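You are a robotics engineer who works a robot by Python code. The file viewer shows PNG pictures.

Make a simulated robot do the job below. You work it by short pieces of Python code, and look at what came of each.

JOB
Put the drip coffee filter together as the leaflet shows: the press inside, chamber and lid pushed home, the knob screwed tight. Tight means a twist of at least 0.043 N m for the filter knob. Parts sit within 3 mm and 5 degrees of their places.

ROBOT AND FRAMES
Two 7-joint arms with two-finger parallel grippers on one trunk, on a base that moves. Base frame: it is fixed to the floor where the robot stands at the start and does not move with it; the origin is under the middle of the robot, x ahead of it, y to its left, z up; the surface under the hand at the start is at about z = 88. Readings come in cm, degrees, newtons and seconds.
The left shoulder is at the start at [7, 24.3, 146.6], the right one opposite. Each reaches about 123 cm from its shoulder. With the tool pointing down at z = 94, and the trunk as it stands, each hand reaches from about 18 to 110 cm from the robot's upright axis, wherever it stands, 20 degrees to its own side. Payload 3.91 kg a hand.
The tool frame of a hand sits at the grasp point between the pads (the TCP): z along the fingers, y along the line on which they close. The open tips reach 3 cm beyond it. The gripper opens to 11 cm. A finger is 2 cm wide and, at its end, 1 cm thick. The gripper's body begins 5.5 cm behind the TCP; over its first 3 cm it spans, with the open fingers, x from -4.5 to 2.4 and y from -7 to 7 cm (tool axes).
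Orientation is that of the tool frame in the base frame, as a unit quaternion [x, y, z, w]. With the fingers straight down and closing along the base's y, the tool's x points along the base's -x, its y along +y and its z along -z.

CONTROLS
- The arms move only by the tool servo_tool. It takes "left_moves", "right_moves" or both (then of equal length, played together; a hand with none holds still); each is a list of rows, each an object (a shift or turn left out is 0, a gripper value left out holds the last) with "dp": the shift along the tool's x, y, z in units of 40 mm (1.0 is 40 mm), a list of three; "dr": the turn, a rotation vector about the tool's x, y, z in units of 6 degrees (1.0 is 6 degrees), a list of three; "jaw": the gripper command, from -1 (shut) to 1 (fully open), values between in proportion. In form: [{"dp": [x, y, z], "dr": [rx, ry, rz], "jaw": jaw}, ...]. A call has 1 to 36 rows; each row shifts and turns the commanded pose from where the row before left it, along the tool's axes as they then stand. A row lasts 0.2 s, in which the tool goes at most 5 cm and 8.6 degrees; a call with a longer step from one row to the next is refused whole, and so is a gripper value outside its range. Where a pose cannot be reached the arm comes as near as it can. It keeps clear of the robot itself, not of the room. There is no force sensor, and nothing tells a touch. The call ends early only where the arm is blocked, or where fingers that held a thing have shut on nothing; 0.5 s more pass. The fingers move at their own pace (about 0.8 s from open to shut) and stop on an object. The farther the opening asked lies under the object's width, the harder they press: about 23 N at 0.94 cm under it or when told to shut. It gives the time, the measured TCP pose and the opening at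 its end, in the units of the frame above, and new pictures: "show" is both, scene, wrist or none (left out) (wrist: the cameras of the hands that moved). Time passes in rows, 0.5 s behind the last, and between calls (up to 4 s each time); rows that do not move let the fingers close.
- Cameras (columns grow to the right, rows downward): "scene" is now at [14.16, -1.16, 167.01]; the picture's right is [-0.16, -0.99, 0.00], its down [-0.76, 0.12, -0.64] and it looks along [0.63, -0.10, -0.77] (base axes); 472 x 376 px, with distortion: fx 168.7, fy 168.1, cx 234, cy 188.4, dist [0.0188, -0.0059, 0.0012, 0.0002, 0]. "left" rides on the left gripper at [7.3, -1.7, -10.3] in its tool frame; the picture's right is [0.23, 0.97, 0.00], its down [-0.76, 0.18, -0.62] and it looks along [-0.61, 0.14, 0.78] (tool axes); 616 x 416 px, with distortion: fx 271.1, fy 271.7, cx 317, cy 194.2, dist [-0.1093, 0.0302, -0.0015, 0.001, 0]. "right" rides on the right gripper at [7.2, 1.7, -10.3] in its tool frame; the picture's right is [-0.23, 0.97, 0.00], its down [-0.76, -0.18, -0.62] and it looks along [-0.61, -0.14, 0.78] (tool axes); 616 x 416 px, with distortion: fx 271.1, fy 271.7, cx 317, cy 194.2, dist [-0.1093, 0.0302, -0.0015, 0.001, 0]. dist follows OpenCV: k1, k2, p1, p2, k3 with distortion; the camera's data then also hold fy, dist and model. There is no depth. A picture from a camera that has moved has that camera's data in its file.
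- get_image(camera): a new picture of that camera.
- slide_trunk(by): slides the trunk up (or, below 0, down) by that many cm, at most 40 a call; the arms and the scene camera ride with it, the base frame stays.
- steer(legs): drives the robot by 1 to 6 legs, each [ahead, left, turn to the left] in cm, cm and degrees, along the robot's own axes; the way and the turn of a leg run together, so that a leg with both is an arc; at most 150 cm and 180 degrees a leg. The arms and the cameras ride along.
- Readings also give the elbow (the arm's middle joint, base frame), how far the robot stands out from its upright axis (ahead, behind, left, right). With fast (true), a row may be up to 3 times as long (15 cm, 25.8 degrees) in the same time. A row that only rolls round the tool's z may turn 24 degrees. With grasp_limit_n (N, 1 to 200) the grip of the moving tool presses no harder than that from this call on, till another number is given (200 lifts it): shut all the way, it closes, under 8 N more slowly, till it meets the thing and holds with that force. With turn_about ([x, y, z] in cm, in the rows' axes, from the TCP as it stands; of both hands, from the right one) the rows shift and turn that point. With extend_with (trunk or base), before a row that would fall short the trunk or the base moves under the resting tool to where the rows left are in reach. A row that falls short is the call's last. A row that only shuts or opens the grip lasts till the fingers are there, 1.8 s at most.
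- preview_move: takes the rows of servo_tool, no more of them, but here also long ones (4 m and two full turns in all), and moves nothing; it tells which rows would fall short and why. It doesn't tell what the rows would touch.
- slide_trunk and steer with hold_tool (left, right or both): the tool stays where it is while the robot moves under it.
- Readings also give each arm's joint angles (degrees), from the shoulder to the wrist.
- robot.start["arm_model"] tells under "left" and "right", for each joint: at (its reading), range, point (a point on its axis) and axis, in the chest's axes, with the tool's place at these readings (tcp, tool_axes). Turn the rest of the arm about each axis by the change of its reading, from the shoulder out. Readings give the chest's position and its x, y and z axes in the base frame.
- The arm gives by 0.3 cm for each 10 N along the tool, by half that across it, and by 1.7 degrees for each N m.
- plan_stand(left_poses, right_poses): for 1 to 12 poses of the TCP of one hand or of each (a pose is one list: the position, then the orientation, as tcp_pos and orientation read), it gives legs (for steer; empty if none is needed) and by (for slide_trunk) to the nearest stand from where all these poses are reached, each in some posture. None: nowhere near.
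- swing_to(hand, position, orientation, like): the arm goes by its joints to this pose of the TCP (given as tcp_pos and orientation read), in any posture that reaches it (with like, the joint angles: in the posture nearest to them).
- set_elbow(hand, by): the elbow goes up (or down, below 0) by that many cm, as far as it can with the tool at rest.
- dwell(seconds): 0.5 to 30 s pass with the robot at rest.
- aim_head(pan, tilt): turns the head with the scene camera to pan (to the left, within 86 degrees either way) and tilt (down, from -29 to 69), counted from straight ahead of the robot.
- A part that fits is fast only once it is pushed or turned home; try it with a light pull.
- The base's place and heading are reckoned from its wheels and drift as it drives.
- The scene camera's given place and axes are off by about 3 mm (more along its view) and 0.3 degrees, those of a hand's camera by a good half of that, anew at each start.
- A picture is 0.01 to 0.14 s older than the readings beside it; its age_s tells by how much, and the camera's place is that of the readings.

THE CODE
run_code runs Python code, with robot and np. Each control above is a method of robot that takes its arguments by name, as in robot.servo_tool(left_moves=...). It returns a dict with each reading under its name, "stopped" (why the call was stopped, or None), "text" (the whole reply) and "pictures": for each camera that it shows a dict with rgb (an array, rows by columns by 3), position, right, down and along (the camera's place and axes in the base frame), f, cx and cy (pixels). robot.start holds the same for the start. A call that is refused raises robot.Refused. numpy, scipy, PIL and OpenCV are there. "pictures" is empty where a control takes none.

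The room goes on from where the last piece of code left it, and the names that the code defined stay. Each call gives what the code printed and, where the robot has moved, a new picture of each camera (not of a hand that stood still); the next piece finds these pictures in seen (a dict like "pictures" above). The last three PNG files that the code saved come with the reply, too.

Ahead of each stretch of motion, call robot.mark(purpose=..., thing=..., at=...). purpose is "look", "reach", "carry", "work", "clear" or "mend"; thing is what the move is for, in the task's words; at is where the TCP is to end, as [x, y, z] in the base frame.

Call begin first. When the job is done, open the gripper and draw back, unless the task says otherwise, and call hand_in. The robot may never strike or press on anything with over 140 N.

Request:
begin()

```text
The code runs in /workdir/runs/start0.
time: 0.0
left_tcp_pos: [75.47, 24.21, 116.05]
left_orientation: [0.0, 1.0, 0.0, -0.001]
left_grip_width: 11.04
left_joint angles: [66.6, 48.9, -71.4, 106.8, -104.8, 94.6, -125.2]
left_elbow: [42.43, 62.65, 132.3]
right_tcp_pos: [69.59, -24.37, 116.64]
right_orientation: [0.0, 1.0, 0.0, 0.0]
right_grip_width: 11.04
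right_joint angles: [40.9, 41.1, -38.4, 115.1, 61.2, -115.0, 50.8]
right_elbow: [36.85, -58.2, 116.17]
trunk travel left (down, up): [-91.1, 2.9]
robot x, y, heading: [-0.02, 0.17, -0.1]
stands out: [81.3, 27.0, 71.9, 67.8]
chest position: [1.43, 0.08, 146.6]
chest axes: [[1.0, 0.0, -0.0093], [0.0, 1.0, -0.0002], [0.0093, 0.0002, 1.0]]
head pan, tilt: [-9.0, 50.0]
at 0 s; pictures: scene, right, left
```

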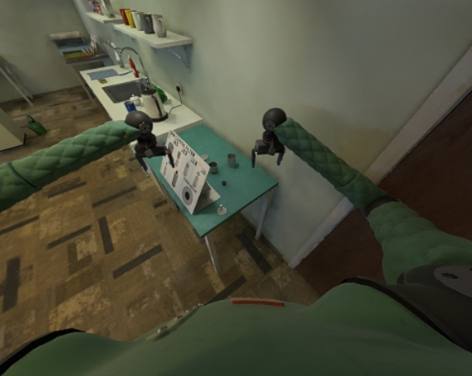

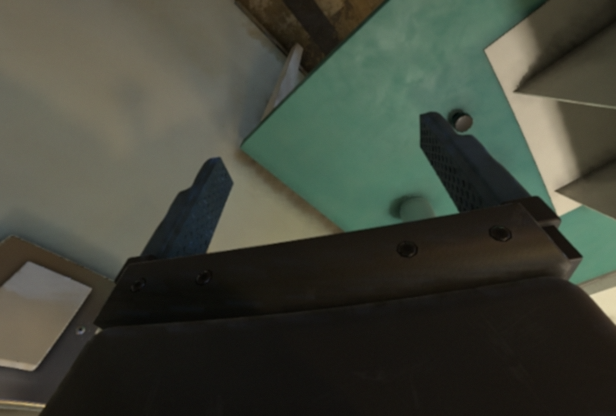

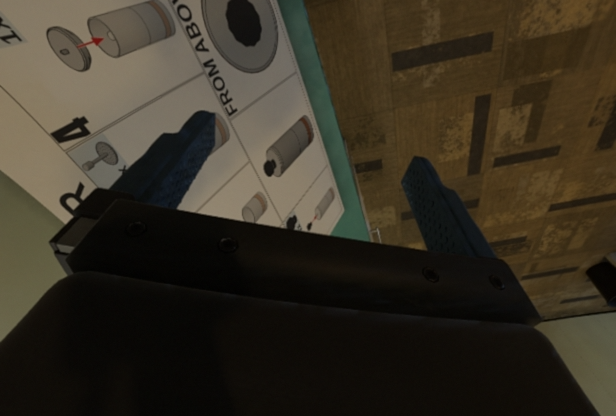

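```python
import cv2, json
from PIL import Image
print(robot.start.keys())
for k,v in robot.start['pictures'].items():
    print(k,{a:b for a,b in v.items() if a!='rgb'})
def save(rgb,name,crop=None,s=3):
    im=rgb
    if crop: im=im[crop[1]:crop[3],crop[0]:crop[2]]
    im=cv2.resize(np.ascontiguousarray(im),None,fx=s,fy=s,interpolation=cv2.INTER_CUBIC)
    Image.fromarray(im).save(name)
P=robot.start['pictures']
save(P['scene']['rgb'],'a.png',(130,100,300,250),7)
save(P['left']['rgb'][::-1,::-1],'b.png',None,2)
print(robot.start['arm_model'])
```

```text
dict_keys(['stopped', 'text', 'time', 'left_tcp_pos', 'left_orientation', 'left_grip_width', 'left_joint angles', 'left_elbow', 'right_tcp_pos', 'right_orientation', 'right_grip_width', 'right_joint angles', 'right_elbow', 'trunk travel left (down, up)', 'robot x, y, heading', 'stands out', 'chest position', 'chest axes', 'head pan, tilt', 'pictures', 'arm_model'])
scene {'position': array([ 14.16,  -1.16, 167.01]), 'right': array([-0.156 , -0.9878,  0.0017]), 'down': array([-0.7626,  0.1194, -0.6357]), 'along': array([ 0.6277, -0.1005, -0.7719]), 'f': 168.7, 'cx': 234.0, 'cy': 188.4, 'fy': 168.1, 'dist': array([ 0.0188, -0.0059,  0.0012,  0.0002,  0.    ]), 'model': 'radial', 'age_s': 0.013}
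right {'position': array([ 62.28, -22.64, 126.77]), 'right': array([ 0.2273,  0.9738, -0.0026]), 'down': array([ 0.7623, -0.1763,  0.6227]), 'along': array([ 0.6059, -0.1435, -0.7825]), 'f': 271.1, 'cx': 317.0, 'cy': 194.2, 'fy': 271.7, 'dist': array([-0.1093,  0.0302, -0.0015,  0.001 ,  0.    ]), 'model': 'radial', 'age_s': 0.044}
left {'position': array([ 68.16,  22.37, 126.48]), 'right': array([-2.263e-01,  9.741e-01,  3.000e-04]), 'down': array([0.7622, 0.1769, 0.6227]), 'along': array([ 0.6065,  0.1412, -0.7824]), 'f': 271.1, 'cx': 317.0, 'cy': 194.2, 'fy': 271.7, 'dist': array([-0.1093,  0.0302, -0.0015,  0.001 ,  0.    ]), 'model': 'radial', 'age_s': 0.014}
{'left': {'at': [66.57, 48.87, -71.36, 106.78, -104.78, 94.59, -125.23], 'range': [[-66.0, 170.0], [-23.0, 147.0], [-147.0, 147.0], [2.0, 144.0], [-164.0, 164.0], [-115.0, 115.0], [-172.0, 172.0]], 'point': [[5.63, 15.55, 0.13], [5.63, 24.21, 0.13], [15.47, 36.44, -4.01], [41.31, 62.64, -13.63], [53.46, 51.64, -13.09], [72.93, 24.0, -10.04], [73.03, 24.0, -15.54]], 'axis': [[0.0, -1.0, -0.0002], [0.389, -0.0002, 0.9212], [-0.606, -0.7533, 0.2557], [-0.1468, -0.21, -0.9666], [-0.5735, 0.8142, -0.0898], [0.8167, 0.5769, 0.0145], [-0.0175, -0.0004, 0.9998]], 'slides': [False, False, False, False, False, False, False], 'tcp': [73.26, 24.01, -29.04], 'tool_axes': [[-0.9998, 0.0, -0.0175], [0.0, 1.0, 0.0004], [0.0175, 0.0004, -0.9998]]}, 'right': {'at': [40.87, 41.09, -38.39, 115.07, 61.2, -114.96, 50.77], 'range': [[-66.0, 170.0], [-23.0, 147.0], [-147.0, 147.0], [2.0, 144.0], [-164.0, 164.0], [-115.0, 115.0], [-172.0, 172.0]], 'point': [[5.63, -15.62, 0.13], [5.63, -24.29, 0.12], [13.72, -34.95, -9.05], [35.78, -58.08, -29.67], [47.84, -48.34, -24.34], [67.04, -24.49, -9.67], [67.14, -24.5, -15.17]], 'axis': [[0.0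, -1.0, -0.0002], [-0.7501, 0.0002, -0.6613], [0.4985, -0.6571, -0.5655], [0.1251, -0.591, 0.7969], [0.5658, 0.7023, 0.432], [0.7745, -0.6324, 0.0138], [0.0178, -0.0001, -0.9998]], 'slides': [False, False, False, False, False, False, False], 'tcp': [67.38, -24.5, -28.67], 'tool_axes': [[-0.9998, 0.0, -0.0178], [0.0, 1.0, -0.0001], [0.0178, -0.0001, -0.9998]]}}
at 0 s; pictures: a.png, b.png
```

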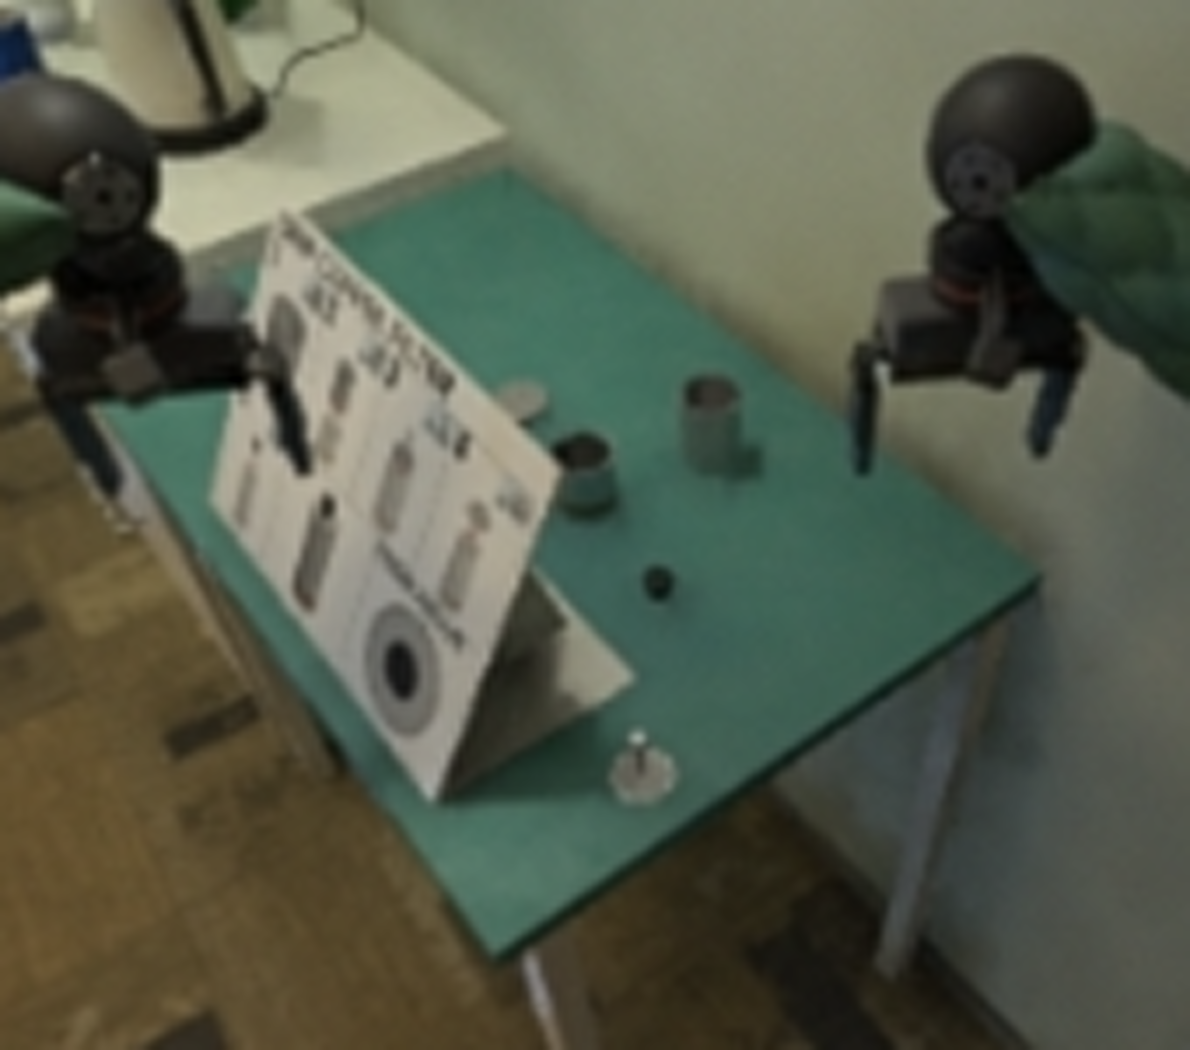

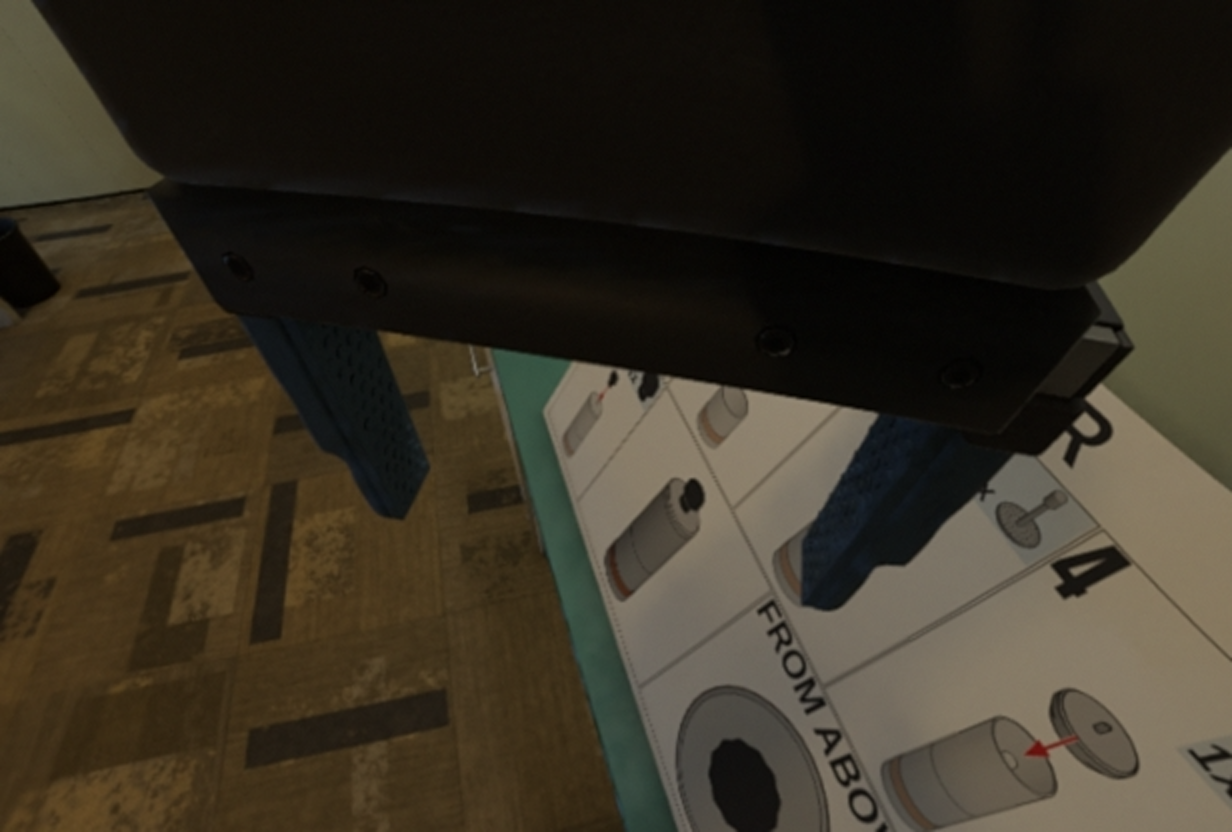

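```python
from scipy.spatial.transform import Rotation as Rot
np.set_printoptions(precision=2,suppress=True,linewidth=150)
def Kd(p): return np.array([[p['f'],0,p['cx']],[0,p['fy'],p['cy']],[0,0,1.]]),np.array(p['dist'],float)
def ray(p,uv):
    K,d=Kd(p)
    n=cv2.undistortPointsIter(np.array(uv,float).reshape(-1,1,2),K,d,None,None,(3,50,1e-9)).reshape(-1,2)
    r=n[:,:1]*p['right']+n[:,1:]*p['down']+p['along']
    r/=np.linalg.norm(r,axis=1,keepdims=True)
    return r[0] if np.ndim(uv)==1 else r
def onz(p,uv,z):
    r=ray(p,uv); o=np.array(p['position'])
    t=(z-o[2])/r[...,2]
    return o+r*(t[...,None] if np.ndim(t) else t)
def proj(p,X):
    X=np.array(X,float); K,d=Kd(p)
    R=np.array([p['right'],p['down'],p['along']])
    c=(X.reshape(-1,3)-p['position'])@R.T
    uv=cv2.projectPoints(c,np.zeros(3),np.zeros(3),K,d)[0].reshape(-1,2)
    return uv[0] if X.ndim==1 else uv
def tri(obs):
    A=np.zeros((3,3));b=np.zeros(3)
    for p,uv in obs:
        r=ray(p,uv);M=np.eye(3)-np.outer(r,r);A+=M;b+=M@p['position']
    X=np.linalg.solve(A,b)
    return X,[np.round(proj(p,X)-uv,1) for p,uv in obs]
S=P['scene']
def c2(x,y): return (130+(x+.5)/7-.5,100+(y+.5)/7-.5)
print('knob',tri([(S,c2(658,580)),(P['right'],(461,121))]))
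print('corner',tri([(S,c2(1040,574)),(P['right'],(242,147))]))
print('leaflet base corner',tri([(S,c2(634,679)),(P['right'],(484,50))]))
for n,xy in dict(c1=(1040,574),c2=(497,958),c3=(508,168),c4=(100,405),knob=(658,588),press=(643,778),cup=(585,495),cham=(712,450),lid=(520,403),l1=(436,800),l2=(210,497),l3=(634,679)).items():
    print(n,onz(S,c2(*xy),88),onz(S,c2(*xy),85))
save(P['right']['rgb'][::-1,::-1],'b.png',None,2)
```

```text
knob (array([82.22, -5.68, 90.12]), [array([0.1, 0.1]), array([0.4, 0.5])])
corner (array([ 80.59, -40.07,  86.83]), [array([-0.2,  0.1]), array([-0.9,  0.2])])
leaflet base corner (array([73.28, -2.5 , 88.33]), [array([0., 0.]), array([0.1, 0.1])])
c1 [ 79.64 -39.68  88.  ] [ 82.13 -41.14  85.  ]
c2 [50.74  9.51 88.  ] [52.13  9.91 85.  ]
c3 [156.57   4.78  88.  ] [161.97   5.01  85.  ]
c4 [116.64  47.38  88.  ] [120.53  49.22  85.  ]
knob [83.27 -5.65 88.  ] [85.89 -5.82 85.  ]
press [63.82 -2.18 88.  ] [65.7  -2.22 85.  ]
cup [96.04 -0.18 88.  ] [99.15 -0.14 85.  ]
cham [100.44 -13.03  88.  ] [103.71 -13.48  85.  ]
lid [110.48   5.33  88.  ] [114.14   5.57  85.  ]
l1 [64.33 13.75 88.  ] [66.24 14.32 85.  ]
l2 [101.22  34.84  88.  ] [104.52  36.2   85.  ]
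l3 [73.54 -2.5  88.  ] [75.8  -2.55 85.  ]
at 0 s; pictures: b.png
```

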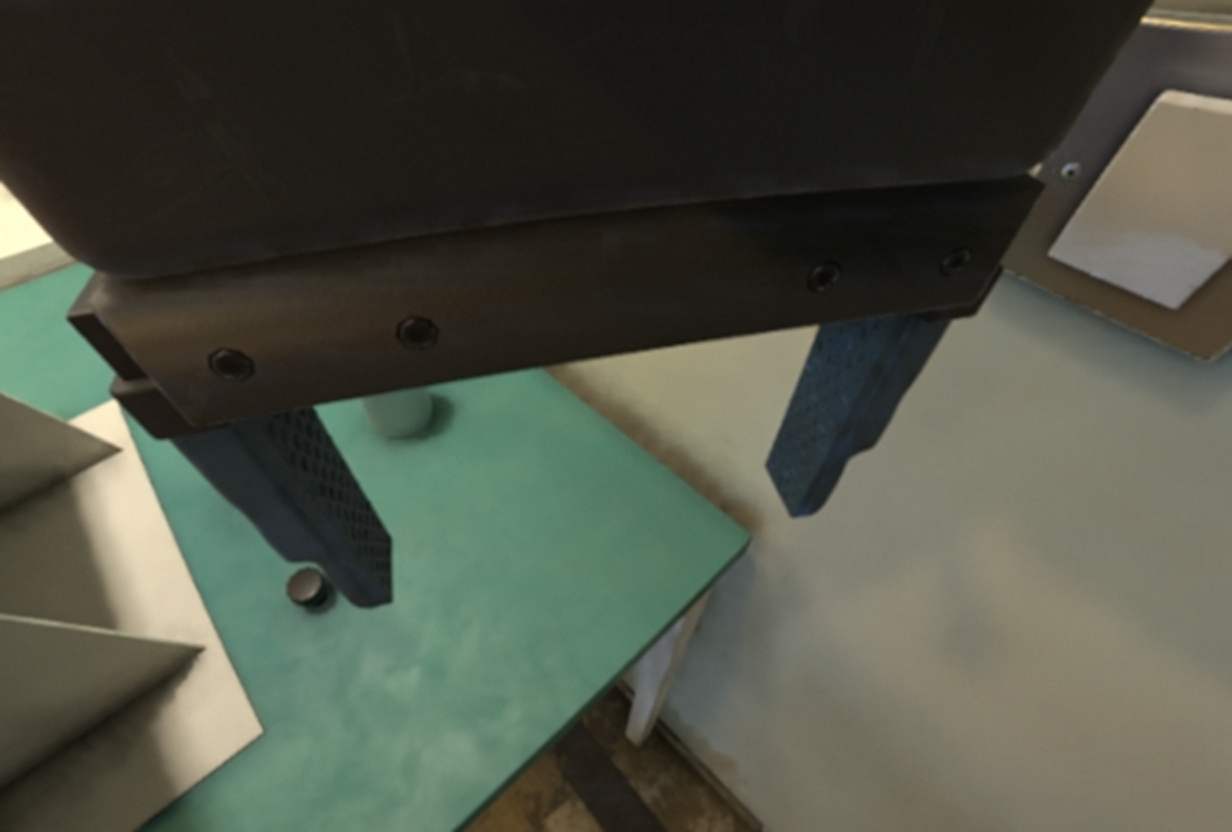

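```python
def avg(cam,n=8):
    ims=[];
    for i in range(n):
        r=robot.get_image(camera=cam); p=r['pictures'][cam]; ims.append(p['rgb'].astype(np.float32))
    p=dict(p); p['rgbf']=np.mean(ims,0); p['rgb']=np.clip(p['rgbf']+.5,0,255).astype(np.uint8); p['t']=r.get('time')
    return p
S0=avg('scene');L0=avg('left');R0=avg('right')
print(S0['t'],R0['t'])
print('bottom far corner',tri([(S0,c2(210,497)),(L0,(344,210))]))
print('from above centre',tri([(S0,c2(402,670)),(L0,(243,21))]))
A=np.array([64.33,13.75,88.]);B=np.array([101.22,34.84,88]);u=(B-A)/np.linalg.norm(B-A)
nrm=np.array([u[1],-u[0],0])
# top corners lie in the planes normal to u through A and B
for Q,px in((A,(560,467)),(B,(285,208))):
    r=ray(S0,c2(*px));t=((Q-S0['position'])@u)/(r@u);X=S0['position']+t*r;print(X,(X-Q)@nrm,X[2]-88)
```

```text
None None
bottom far corner (array([99.53, 34.46, 89.4 ]), [array([-0.5,  0.2]), array([-1.6,  0.3])])
from above centre (array([72.61, 15.31, 94.  ]), [array([-0.2,  0.1]), array([-1. ,  0.4])])
[ 71.68   0.89 114.25] 14.809854583182679 26.247820418142112
[108.79  21.6  112.49] 15.25161952139904 24.488698152175658
at 0 s; pictures: none, as the robot has not moved
```

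```python
v=np.array([*(nrm[:2]*.5),.866])
def rect(p,s=30,W=44,H=32):
    a,b=np.meshgrid(np.arange(W*s)/s,np.arange(H*s)/s)
    X=A+(43-a)[...,None]*u+(31-b)[...,None]*v
    uv=proj(p,X.reshape(-1,3)).reshape(H*s,W*s,2).astype(np.float32)
    im=cv2.remap(p['rgbf'] if 'rgbf' in p else p['rgb'].astype(np.float32),uv[...,0],uv[...,1],cv2.INTER_LANCZOS4)
    return np.clip(im*255/np.percentile(im,99),0,255).astype(np.uint8)
Image.fromarray(rect(S0)).save('a.png');Image.fromarray(rect(L0)).save('b.png')
save(np.clip(S0['rgbf']*1.5,0,255).astype(np.uint8),'c.png',(190,140,250,225),14)
```

```text
at 0 s; pictures: a.png, b.png, c.png
```

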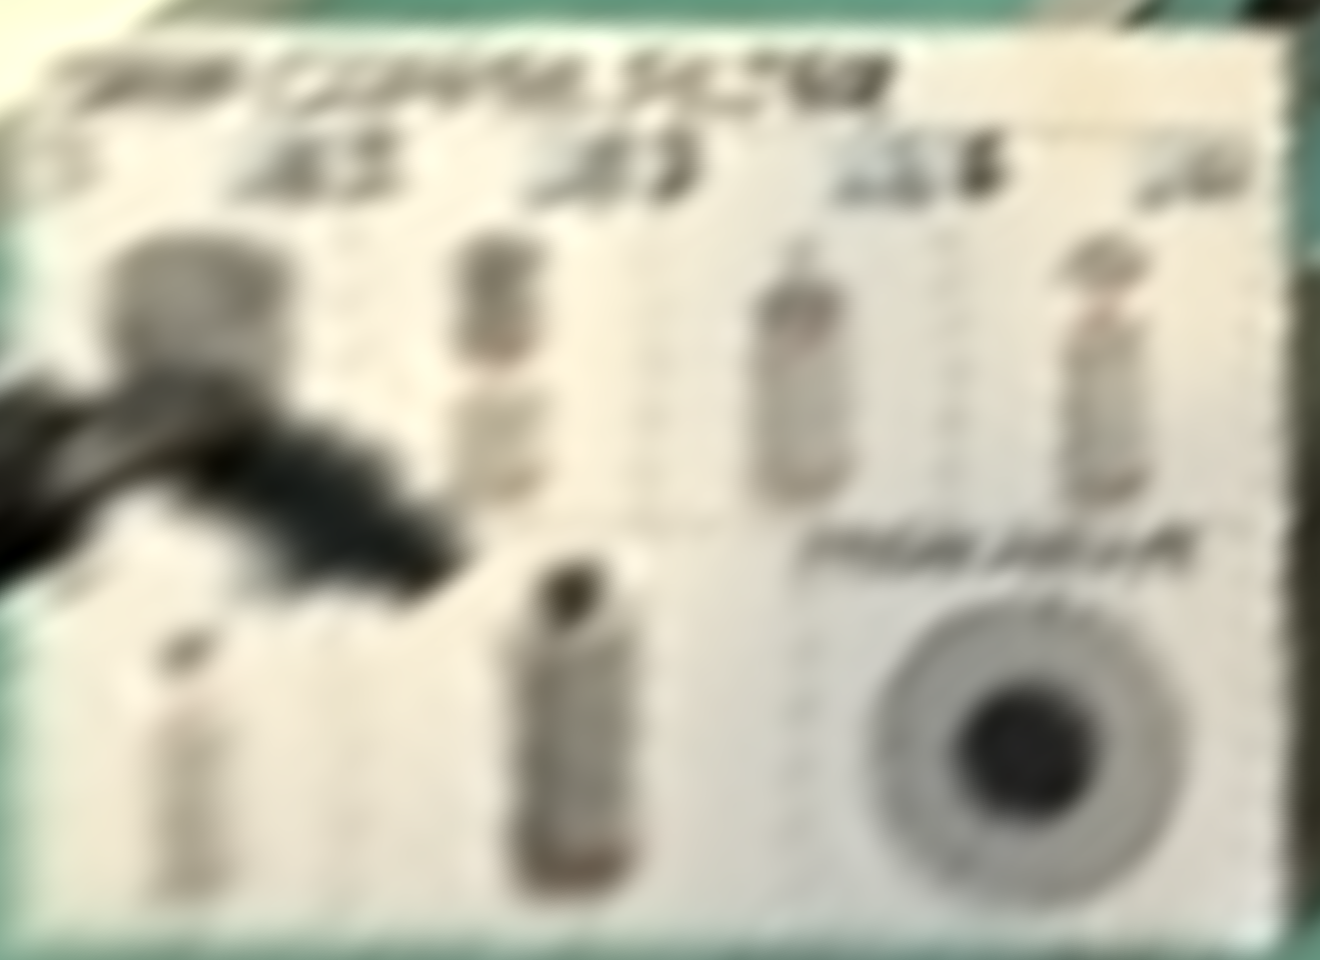

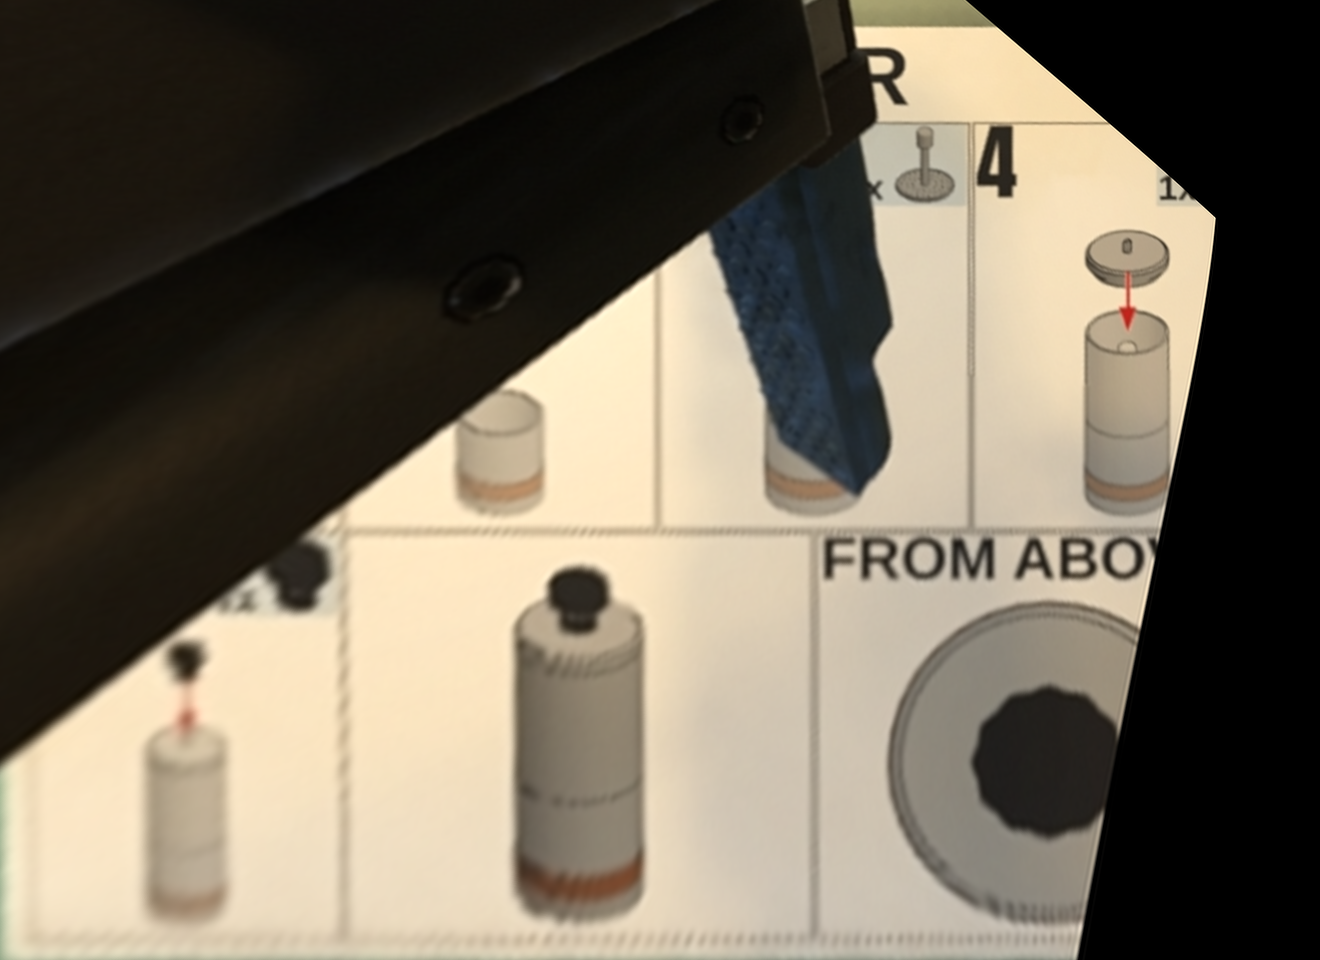

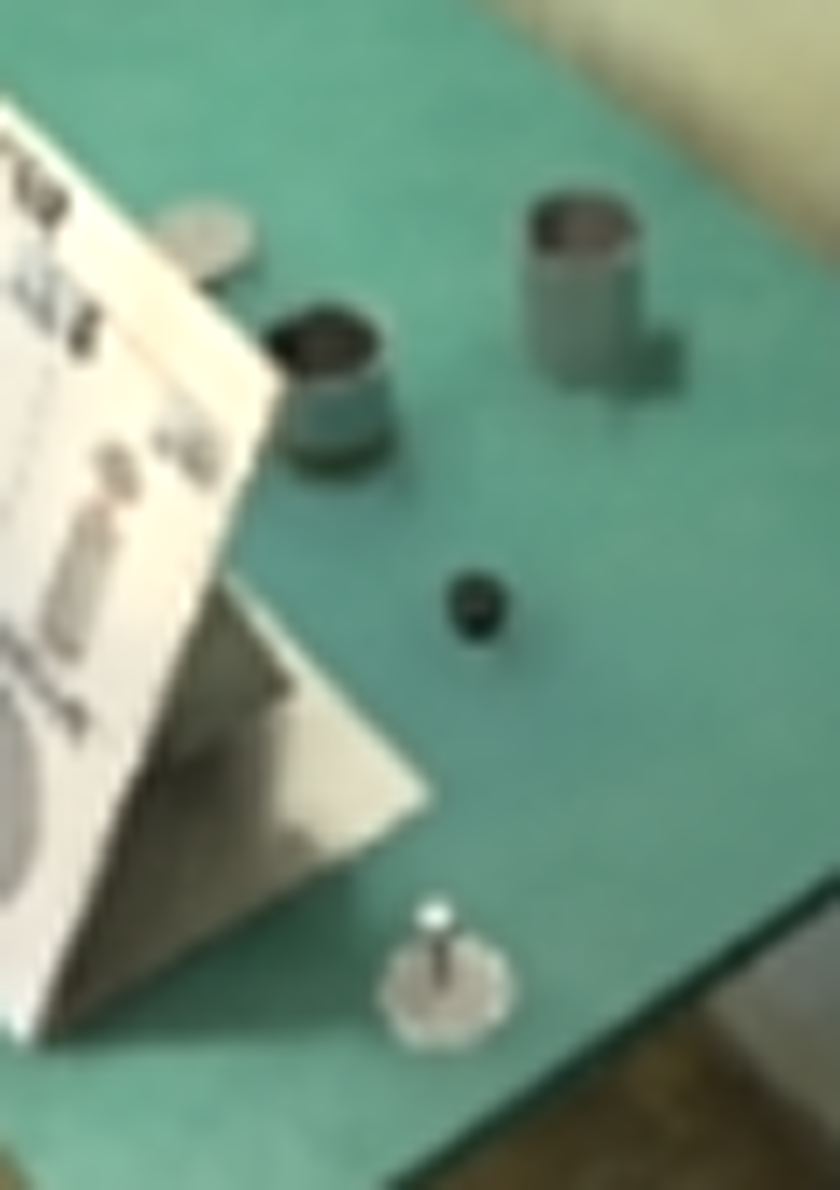

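```python
O=np.array([71.7,0.9,0])
def un(X): 
    d=np.array(X,float)-O; return np.stack([d@u,d@nrm,d[...,2]],-1)
def xy(U): 
    U=np.array(U,float); return O+U[...,:1]*u+U[...,1:2]*nrm+U[...,2:]*np.array([0,0,1.])
save(np.clip(S0['rgbf']*1.7,0,255).astype(np.uint8),'a.png',None,3)
for px in [(292,267),(270,243),(255,227)]: print(un(onz(S0,px,0)))
for px in [(220,277),(257,238)]: print('leg',onz(S0,px,0),un(onz(S0,px,0)))
r=robot.preview_move(right_moves=[{'dp':[-5,3,2]}]);print(r)
```

```text
[-50.7   42.37   0.  ]
[-22.43  43.08   0.  ]
[-0.14 43.37  0.  ]
leg [50.63  5.42  0.  ] [-16.04 -14.38   0.  ]
leg [ 80.74 -35.95   0.  ] [-10.44  36.47   0.  ]
{'stopped': None, 'text': 'every row is in reach', 'every row is in reach': '', 'pictures': {}}
at 0 s; pictures: scene, a.png
```

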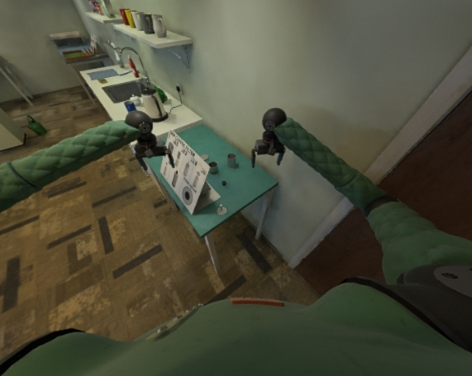

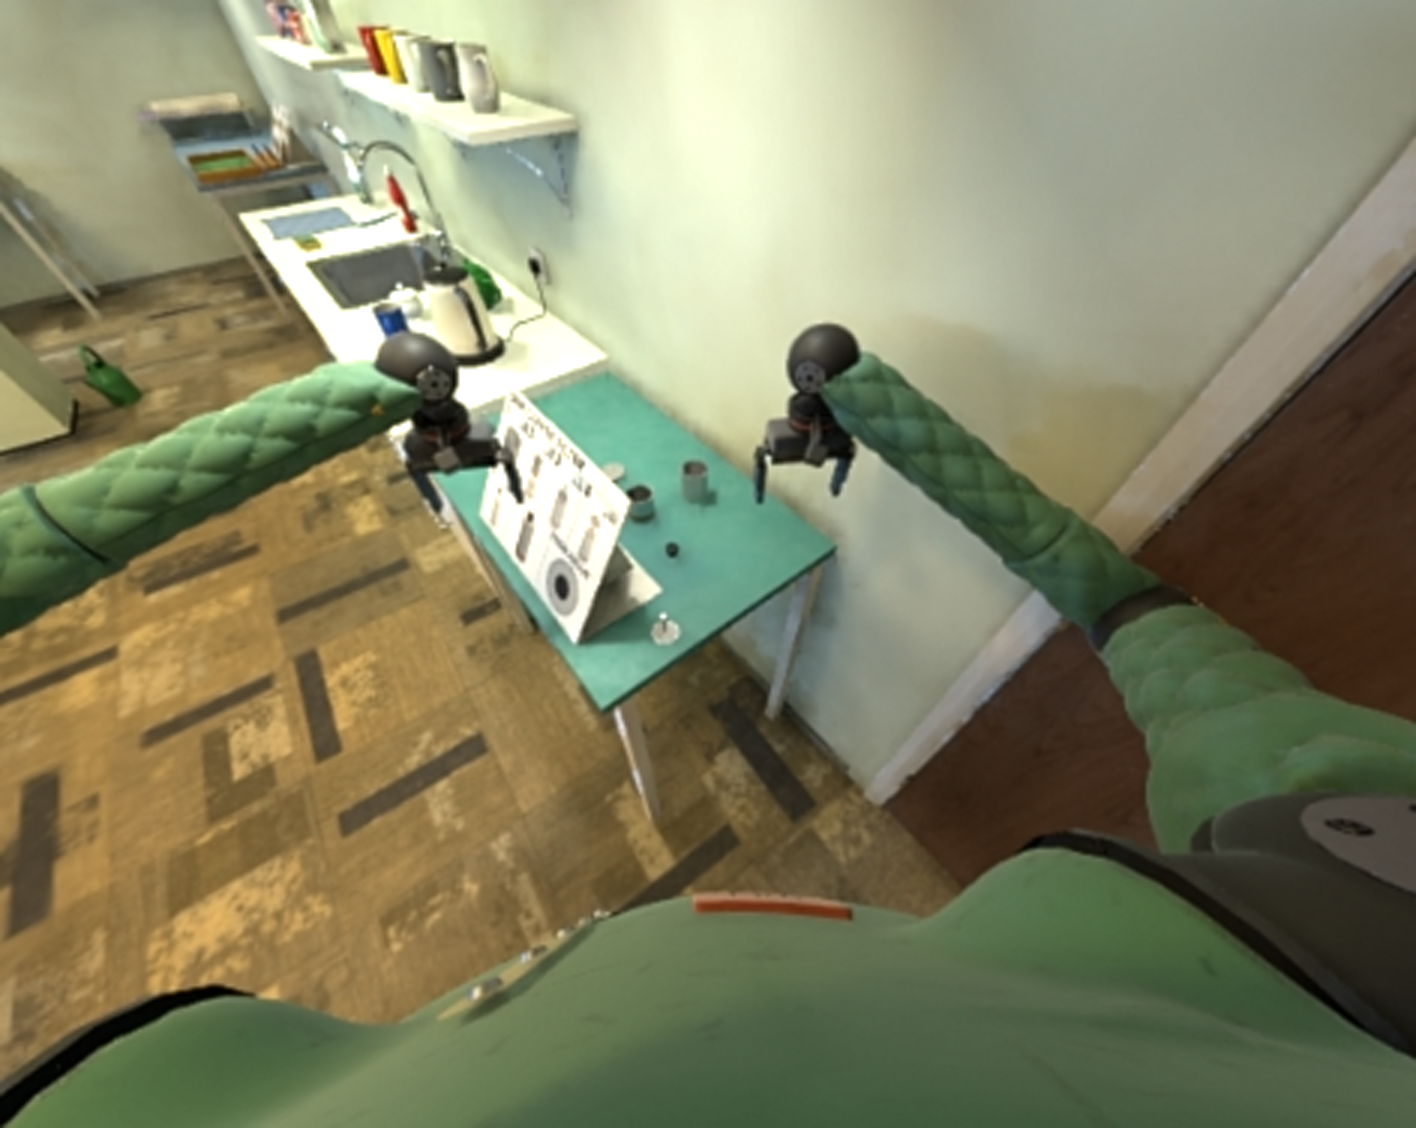

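```python
from scipy.optimize import least_squares
AM=robot.start['arm_model']
def fk(h,q,cp,cR):
    m=AM[h];R=np.eye(3);t=np.zeros(3);pts=[]
    for i in range(7):
        p=np.array(m['point'][i]);a=np.array(m['axis'][i]);a=a/np.linalg.norm(a)
        pts.append(R@p+t)
        Ri=cv2.Rodrigues(a*np.radians(q[i]-m['at'][i]))[0]
        t=R@(p-Ri@p)+t;R=R@Ri
    tcp=R@np.array(m['tcp'])+t;T=R@np.array(m['tool_axes']).T
    return cp+cR@tcp,cR@T,np.array(pts)@cR.T+cp
st=robot.start
cp0=np.array(st['chest position']);cR0=np.array(st['chest axes']).T
for h in('left','right'):
    t,T,pts=fk(h,st[h+'_joint angles'],cp0,cR0);print(t,pts[3],pts[5],proj(S0,pts[5]))
def Rz(d): return Rot.from_euler('z',d,degrees=True).as_matrix()
D=np.diag([-1.,1,-1])
def ori(yaw,tilt=0):  # tilt: fingers lean ahead (away from the camera's side)
    return Rz(yaw)@Rot.from_euler('y',-tilt,degrees=True).as_matrix()@D
def chest(b,dz=0): return np.array([b[0],b[1],0])+Rz(b[2])@np.array([1.43,0,146.6+dz]),Rz(b[2])@cR0
def swiv(h,pts):
    s,e,w=pts[1],pts[3],pts[5];a=(w-s)/np.linalg.norm(w-s);o=np.cross([0,0,1],a);o/=np.linalg.norm(o);up=np.cross(a,o)
    if h=='right':o=-o
    return np.degrees(np.arctan2((e-s)@up,(e-s)@o))
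def ik(h,pos,R,cp,cR,q0,sw=None):
    rg=np.array(AM[h]['range']);q0=np.clip(np.array(q0,float),rg[:,0]+.01,rg[:,1]-.01)
    def f(q):
        t,T,pts=fk(h,q,cp,cR)
        r=[t-pos,20*cv2.Rodrigues(T@R.T)[0].ravel(),.002*(q-q0)]
        if sw is not None:r.append([.01*(swiv(h,pts)-sw)*3])
        return np.concatenate(r)
    s=least_squares(f,q0,bounds=(rg[:,0],rg[:,1]),max_nfev=60)
    return s.x,np.linalg.norm(s.fun[:6])
LP=xy(np.array([[a,-15+15*b,88+26.3*b] for a in np.linspace(0,42.5,44) for b in np.linspace(0,1,31)]))
from scipy.spatial import cKDTree
LT=cKDTree(LP)
def armpts(pts):
    f=np.linspace(0,1,30)[:,None]
    return np.vstack([pts[3]+(pts[5]-pts[3])*f,pts[5:6],pts[1]+(pts[3]-pts[1])*f]),np.r_[6-2.5*f[:,0],5,7+0*f[:,0]]
def clear(h,q,cp,cR):
    t,T,pts=fk(h,q,cp,cR);X,r=armpts(pts)
    return (LT.query(X)[0]-r).min(),(42-un(X)[:,1]-r).min(),swiv(h,pts),un(pts[3])
for b in [(12,0,15),(14,-8,20)]:
  cp,cR=chest(b);print('base',b,un([b[0],b[1],0]))
  for h,n,pos,R in [('right','cham',[100,-13,95],ori(20)),('right','cup',[95,0,100],ori(20)),('right','lid',[110,5,91.3],ori(20)),('right','hold',[95,0,95],ori(80,60)),('right','press',[63.8,-2.2,94],ori(20)),('left','press',[63.8,-2.2,94],ori(20)),('left','pressin',[95,0,102],ori(20)),('left','knob',[82.3,-5.7,91.5],ori(30))]:
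    for sw in(None,-60,-30,0,40):
        q,e=ik(h,np.array(pos,float),R,cp,cR,st[h+'_joint angles'],sw)
        c=clear(h,q,cp,cR);print(h,n,sw,np.round(q),'err %.2f leaf %.1f wall %.1f sw %.0f'%(e,*c[:3]),c[3])
```

```text
48. -86.  20.] err 0.00 leaf 11.0 wall 13.9 sw -37 [-14.07  21.14 116.39]
right lid -60 [ 45.  11. -29.  54.  28. -92.  11.] err 0.00 leaf 10.1 wall 20.1 sw -60 [-14.75  14.91 111.5 ]
right lid -30 [ 55.  20. -59.  54.  54. -83.  22.] err 0.00 leaf 11.0 wall 12.4 sw -30 [-13.61  22.63 118.27]
right lid 0 [ 68.  24. -91.  54.  79. -71.  27.] err 0.00 leaf 11.0 wall 8.9 sw -0 [-10.51  26.09 127.49]
right lid 40 [  85.   17. -132.   54.  115.  -53.   25.] err 0.00 leaf 11.0 wall 12.3 sw 39 [ -4.78  22.72 139.42]
right hold None [ 17.  28. -19.  89.  80. -60. -60.] err 0.00 leaf 21.8 wall 10.7 sw -52 [-40.7   24.27 101.46]
right hold -60 [ 16.  23. -13.  89.  76. -65. -61.] err 0.00 leaf 21.8 wall 12.0 sw -60 [-40.32  20.42  99.39]
right hold -30 [ 26.  41. -40.  89.  95. -44. -59.] err 0.00 leaf 21.8 wall 0.8 sw -30 [-39.66  34.22 109.69]
right hold 0 [ 50.  51. -79.  89. 126. -24. -72.] err 0.01 leaf 21.8 wall -7.0 sw -2 [-33.87  42.03 123.35]
right hold 40 [  68.   50. -105.   89.  164.  -17. -100.] err 0.08 leaf 21.8 wall -8.2 sw 15 [-28.64  43.19 131.69]
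right press None [ 20.  42. -53. 125.  41. -99.  56.] err 0.00 leaf 3.4 wall 1.8 sw -35 [-44.27  33.25 107.57]
right press -60 [   3.   25.  -30.  125.   25. -112.   37.] err 0.00 leaf 3.4 wall 16.2 sw -60 [-51.49  18.8   97.29]
right press -30 [ 24.  44. -58. 125.  43. -97.  60.] err 0.00 leaf 3.4 wall -0.2 sw -30 [-42.54  35.24 109.93]
right press 0 [  60.   49. -100.  125.   54.  -76.   77.] err 0.00 leaf 3.4 wall -6.9 sw -1 [-29.61  41.89 126.99]
right press 40 [  97.   30. -145.  125.   59.  -45.  100.] err 0.00 leaf 3.4 wall 2.0 sw 39 [-11.67  32.97 149.41]
left press None [  47.   15.  -86.  108. -131.   95.  -85.] err 0.00 leaf 3.4 wall 38.2 sw -30 [  1.34 -50.28 110.77]
left press -60 [  25.    8.  -63.  108. -152.  111. -105.] err 0.00 leaf 3.4 wall 38.2 sw -60 [-14.46 -48.75  98.5 ]
left press -30 [  48.   15.  -86.  108. -131.   95.  -85.] err 0.00 leaf 3.4 wall 38.2 sw -30 [  1.54 -50.25 111.  ]
left press 0 [  71.   11. -110.  108. -116.   74.  -71.] err 0.00 leaf 3.4 wall 38.2 sw -0 [ 11.3  -44.73 128.02]
left press 40 [  97.   -6. -137.  108. -100.   43.  -60.] err 0.00 leaf 3.4 wall 38.2 sw 39 [ 10.44 -29.12 150.06]
left pressin None [  65.    2.  -80.   69. -117.   88. -110.] err 0.00 leaf 3.3 wall 24.7 sw -21 [  7.84 -36.18 123.99]
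left pressin -60 [  46.   -7.  -49.   69. -150.  105. -125.] err 0.00 leaf -0.4 wall 24.7 sw -60 [ -2.89 -31.23 111.38]
left pressin -30 [  60.    1.  -73.   69. -124.   93. -112.] err 0.00 leaf 2.5 wall 24.7 sw -30 [  5.9  -35.75 120.56]
left pressin 0 [  76.    2.  -99.   69. -100.   77. -106.] err 0.00 leaf 5.5 wall 24.7 sw -0 [ 11.   -35.44 133.06]
left pressin 40 [  95.   -7. -131.   69.  -66.   54. -109.] err 0.00 leaf 8.7 wall 24.7 sw 39 [  9.93 -27.84 149.18]
left knob None [  53.    3.  -83.   80. -127.   88.  -90.] err 0.00 leaf -3.5 wall 26.0 sw -27 [  2.96 -38.8  114.75]
left knob -60 [  35.   -3.  -58.   80. -152.  102. -106.] err 0.00 leaf -4.0 wall 26.0 sw -60 [ -9.56 -36.11 103.66]
left knob -30 [  52.    3.  -81.   80. -128.   89.  -91.] err 0.00 leaf -3.5 wall 26.0 sw -30 [  2.15 -38.82 113.69]
left knob 0 [  70.    2. -105.   80. -108.   72.  -81.] err 0.00 leaf -3.6 wall 26.0 sw -0 [  9.28 -36.02 127.36]
left knob 40 [  91.  -10. -136.   80.  -79.   45.  -80.] err 0.00 leaf 0.9 wall 26.0 sw 39 [  8.64 -25.16 145.03]
base (14, -8, 20) [-54.51 -20.91   0.  ]
right cham None [ 36.  40. -44.  89.  52. -93.  31.] err 0.00 leaf 21.1 wall -6.4 sw -31 [-29.99  41.38 113.69]
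right cham -60 [  25.   23.  -16.   89.   29. -107.   15.] err 0.00 leaf 21.1 wall 6.5 sw -60 [-31.06  28.52 102.82]
right cham -30 [ 37.  40. -44.  89.  52. -93.  31.] err 0.00 leaf 21.1 wall -6.6 sw -30 [-29.94  41.55 113.92]
right cham 0 [ 62.  49. -84.  89.  72. -74.  41.] err 0.00 leaf 21.1 wall -12.9 sw -1 [-24.86  47.87 128.93]
right cham 40 [  96.   39. -139.   89.   98.  -46.   44.] err 0.00 leaf 21.1 wall -8.4 sw 39 [-14.22  43.39 148.5 ]
right cup None [  40.   32.  -46.   93.   49. -101.   41.] err 0.00 leaf 8.2 wall -0.5 sw -37 [-24.05  35.49 112.06]
right cup -60 [  30.   19.  -26.   93.   30. -112.   27.] err 0.00 leaf 8.2 wall 10.1 sw -60 [-26.14  24.94 103.57]
right cup -30 [ 45.  35. -54.  93.  54. -97.  44.] err 0.00 leaf 8.2 wall -3.0 sw -30 [-23.04  38.02 115.42]
right cup 0 [ 69.  41. -91.  93.  74. -77.  54.] err 0.00 leaf 8.2 wall -8.4 sw -1 [-17.42  43.41 131.5 ]
right cup 40 [ 100.   30. -138.   93.   99.  -47.   56.] err 0.00 leaf 8.2 wall -1.5 sw 39 [ -8.52  36.54 152.45]
right lid None [ 51.  20. -51.  57.  47. -87.  26.] err 0.00 leaf 11.0 wall 8.6 sw -37 [-13.27  26.44 115.52]
right lid -60 [ 44.  12. -29.  57.  28. -94.  17.] err 0.00 leaf 11.0 wall 15.0 sw -60 [-14.56  19.96 110.42]
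right lid -30 [ 54.  22. -58.  57.  53. -84.  28.] err 0.00 leaf 11.0 wall 6.9 sw -30 [-12.59  28.07 117.63]
right lid 0 [ 68.  25. -91.  57.  78. -71.  34.] err 0.00 leaf 11.0 wall 3.5 sw -0 [ -8.92  31.47 127.45]
right lid 40 [  86.   19. -133.   57.  114.  -52.   32.] err 0.00 leaf 11.0 wall 7.6 sw 39 [ -3.07  27.36 140.17]
right hold None [ 16.  31. -23.  93.  78. -52. -52.] err 0.00 leaf 21.8 wall 2.1 sw -48 [-40.11  32.93 102.17]
right hold -60 [ 13.  23. -13.  93.  72. -60. -55.] err 0.00 leaf 21.8 wall 8.3 sw -60 [-40.42  26.67  98.63]
right hold -30 [ 24.  41. -40.  93.  88. -39. -50.] err 0.00 leaf 21.8 wall -6.0 sw -30 [-37.95  40.95 109.24]
right hold 0 [ 49.  51. -80.  93. 115. -17. -59.] err 0.01 leaf 21.8 wall -13.4 sw -2 [-30.8   48.44 123.26]
right hold 40 [  67.   51. -105.   93.  164.   -9.  -98.] err 0.09 leaf 21.8 wall -14.1 sw 14 [-25.4   49.12 131.41]
right press None [  20.   37.  -54.  125.   39. -102.   63.] err 0.00 leaf 3.4 wall -2.1 sw -39 [-39.66  37.08 105.26]
right press -60 [   6.   25.  -36.  125.   26. -112.   47.] err 0.00 leaf 3.4 wall 8.9 sw -60 [-47.27  26.09  97.27]
right press -30 [ 29.  41. -64. 125.  44. -97.  70.] err 0.00 leaf 3.4 wall -5.7 sw -30 [-35.61  40.66 109.89]
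right press 0 [  63.   44. -103.  125.   55.  -76.   87.] err 0.00 leaf 3.4 wall -9.9 sw -1 [-21.75  44.93 127.01]
right press 40 [  97.   25. -145.  125.   60.  -45.  109.] err 0.00 leaf 3.4 wall 2.0 sw 39 [ -5.79  32.99 149.44]
left press None [  47.   19.  -86.  112. -131.   95.  -90.] err 0.00 leaf 3.4 wall 38.2 sw -29 [ -2.94 -50.96 111.41]
left press -60 [  23.   12.  -60.  112. -152.  111. -112.] err 0.00 leaf 3.4 wall 38.2 sw -60 [-19.9  -47.58  98.  ]
left press -30 [  46.   19.  -85.  112. -132.   96.  -91.] err 0.00 leaf 3.4 wall 38.2 sw -30 [ -3.61 -51.   110.65]
left press 0 [  71.   16. -110.  112. -118.   75.  -77.] err 0.00 leaf 3.4 wall 38.2 sw -0 [  7.33 -46.36 127.88]
left press 40 [  97.   -2. -138.  112. -104.   43.  -63.] err 0.00 leaf 3.4 wall 38.2 sw 39 [  8.91 -29.93 150.19]
left pressin None [  64.    4.  -81.   73. -117.   89. -113.] err 0.00 leaf 3.3 wall 24.7 sw -21 [  4.97 -35.39 123.69]
left pressin -60 [  45.   -5.  -49.   73. -150.  106. -129.] err 0.00 leaf -0.9 wall 24.7 sw -60 [ -5.97 -29.2  110.22]
left pressin -30 [  59.    3.  -73.   73. -124.   94. -116.] err 0.00 leaf 2.2 wall 24.7 sw -30 [  2.86 -34.75 119.88]
left pressin 0 [  76.    4.  -99.   73. -101.   77. -109.] err 0.00 leaf 5.5 wall 24.7 sw -0 [  8.3  -34.87 133.02]
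left pressin 40 [  96.   -5. -131.   73.  -68.   53. -112.] err 0.00 leaf 8.9 wall 24.7 sw 39 [  7.98 -26.73 149.98]
left knob None [  53.    6.  -84.   85. -127.   88.  -93.] err 0.00 leaf -3.4 wall 26.0 sw -27 [ -0.14 -38.54 114.45]
left knob -60 [  33.   -1.  -57.   85. -152.  103. -111.] err 0.00 leaf -3.9 wall 26.0 sw -60 [-13.33 -34.52 102.51]
left knob -30 [  51.    6.  -81.   85. -129.   90.  -95.] err 0.00 leaf -3.4 wall 26.0 sw -30 [ -1.26 -38.48 113.  ]
left knob 0 [  70.    5. -106.   85. -109.   72.  -85.] err 0.00 leaf -3.6 wall 26.0 sw -0 [  6.64 -36.16 127.29]
left knob 40 [  92.   -8. -136.   85.  -82.   44.  -82.] err 0.00 leaf 1.0 wall 26.0 sw 39 [  7.3  -24.52 145.75]
at 0 s; pictures: none, as the robot has not moved
```

```python
from scipy.interpolate import CubicSpline, PchipInterpolator
from scipy.spatial.transform import Slerp
cur=dict(robot.start)
def upd(r):
    global cur
    cur.update({k:v for k,v in r.items() if k!='pictures'}); return r
def pose(h): return np.array(cur[h+'_tcp_pos'],float),Rot.from_quat(cur[h+'_orientation']).as_matrix()
def plan(h,wps,jaw=None,step=3.0,astep=6.0,n=None,start=None,jspan=(0,.7)):
    p0,R0_=start if start is not None else pose(h)
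    ps=[p0]+[np.array(w[0],float) for w in wps];Rs=[R0_]
    for w in wps: Rs.append(Rs[-1] if w[1] is None else w[1])
    d=[max(np.linalg.norm(ps[i+1]-ps[i])/step,np.degrees(Rot.from_matrix(Rs[i].T@Rs[i+1]).magnitude())/astep,1e-3) for i in range(len(wps))]
    s=np.r_[0,np.cumsum(d)]
    if n is None:n=max(1,int(np.ceil(s[-1]*1.25)))
    w=np.minimum(1,np.minimum(np.arange(n)+.7,n-np.arange(n)-.3)/max(1,n*.25));t=np.r_[0,np.cumsum(w)];t=np.clip(t/t[-1]*s[-1],0,s[-1])
    Pp=PchipInterpolator(s,np.array(ps))(t);RR=Slerp(s,Rot.from_matrix(np.array(Rs)))(t).as_matrix()
    rows=[]
    for i in range(n):
        row={'dp':(RR[i].T@(Pp[i+1]-Pp[i])/4).tolist(),'dr':(np.degrees(Rot.from_matrix(RR[i].T@RR[i+1]).as_rotvec())/6).tolist()}
        if jaw is not None and i>=jspan[0]*n: row['jaw']=float(jaw)
        rows.append(row)
    return rows
def J(w): return float(np.clip(w/11*2-1,-1,1))
def rep(h=None):
    for h in ([h] if h else ['left','right']):
        p,R=pose(h);q=cur[h+'_joint angles']
        c=clear(h,q,np.array(cur['chest position']),np.array(cur['chest axes']).T)
        print(h,'tcp',p,'yaw %.2f'%np.degrees(np.arctan2(-R[0,1],R[1,1])),'z-axis(deg)',np.degrees(R[:2,2]),'w',cur[h+'_grip_width'],'q',np.array(q),'elbow un',un(cur[h+'_elbow']),'leaf %.1f wall %.1f sw %.0f'%c[:3])
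    print('t',cur['time'],'stopped',cur['stopped'],'chest',cur['chest position'],'out',cur['stands out'])
def go(h,wps,**k):
    rows=plan(h,wps,**{a:b for a,b in k.items() if a not in('grasp_limit_n',)})
    kw={h+'_moves':rows}
    if 'grasp_limit_n' in k: kw['grasp_limit_n']=k['grasp_limit_n']
    r=upd(robot.servo_tool(**kw));rep(h);return r
def snap(h,n=6):
    p=avg(h,n)
    if h!='scene': p['tcp'],p['R']=pose(h);p['w']=cur[h+'_grip_width']
    return p
print(robot.preview_move(right_moves=plan('right',[([91,-16.5,110],ori(15)),([100,-13,102],ori(20)),([100,-13,94],None),([100,-13,103],None),([95,0,103],None)]))['text'])
robot.mark(purpose='reach',thing='chamber',at=[100,-13,95])
r=go('right',[([91,-16.5,110],ori(15))])
R1=snap('right');save(R1['rgb'][::-1,::-1],'a.png',None,2)
```

```text
every row is in reach
right tcp [ 70.41 -23.95 116.14] yaw 0.69 z-axis(deg) [-0.46 -0.23] w 11.04 q [  42.5   41.3  -40.7  113.7   61.8 -113.8   50.5] elbow un [-59.18  34.17 117.29] leaf 28.0 wall 0.7 sw -35
t 1.0 stopped stopped in row 3 (right hand): the arm was blocked; the commanded pose is now the measured one chest [1.44, 0.1, 146.62] out [81.3, 27.0, 71.9, 67.9]
at 1 s; pictures: scene, right, a.png
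```

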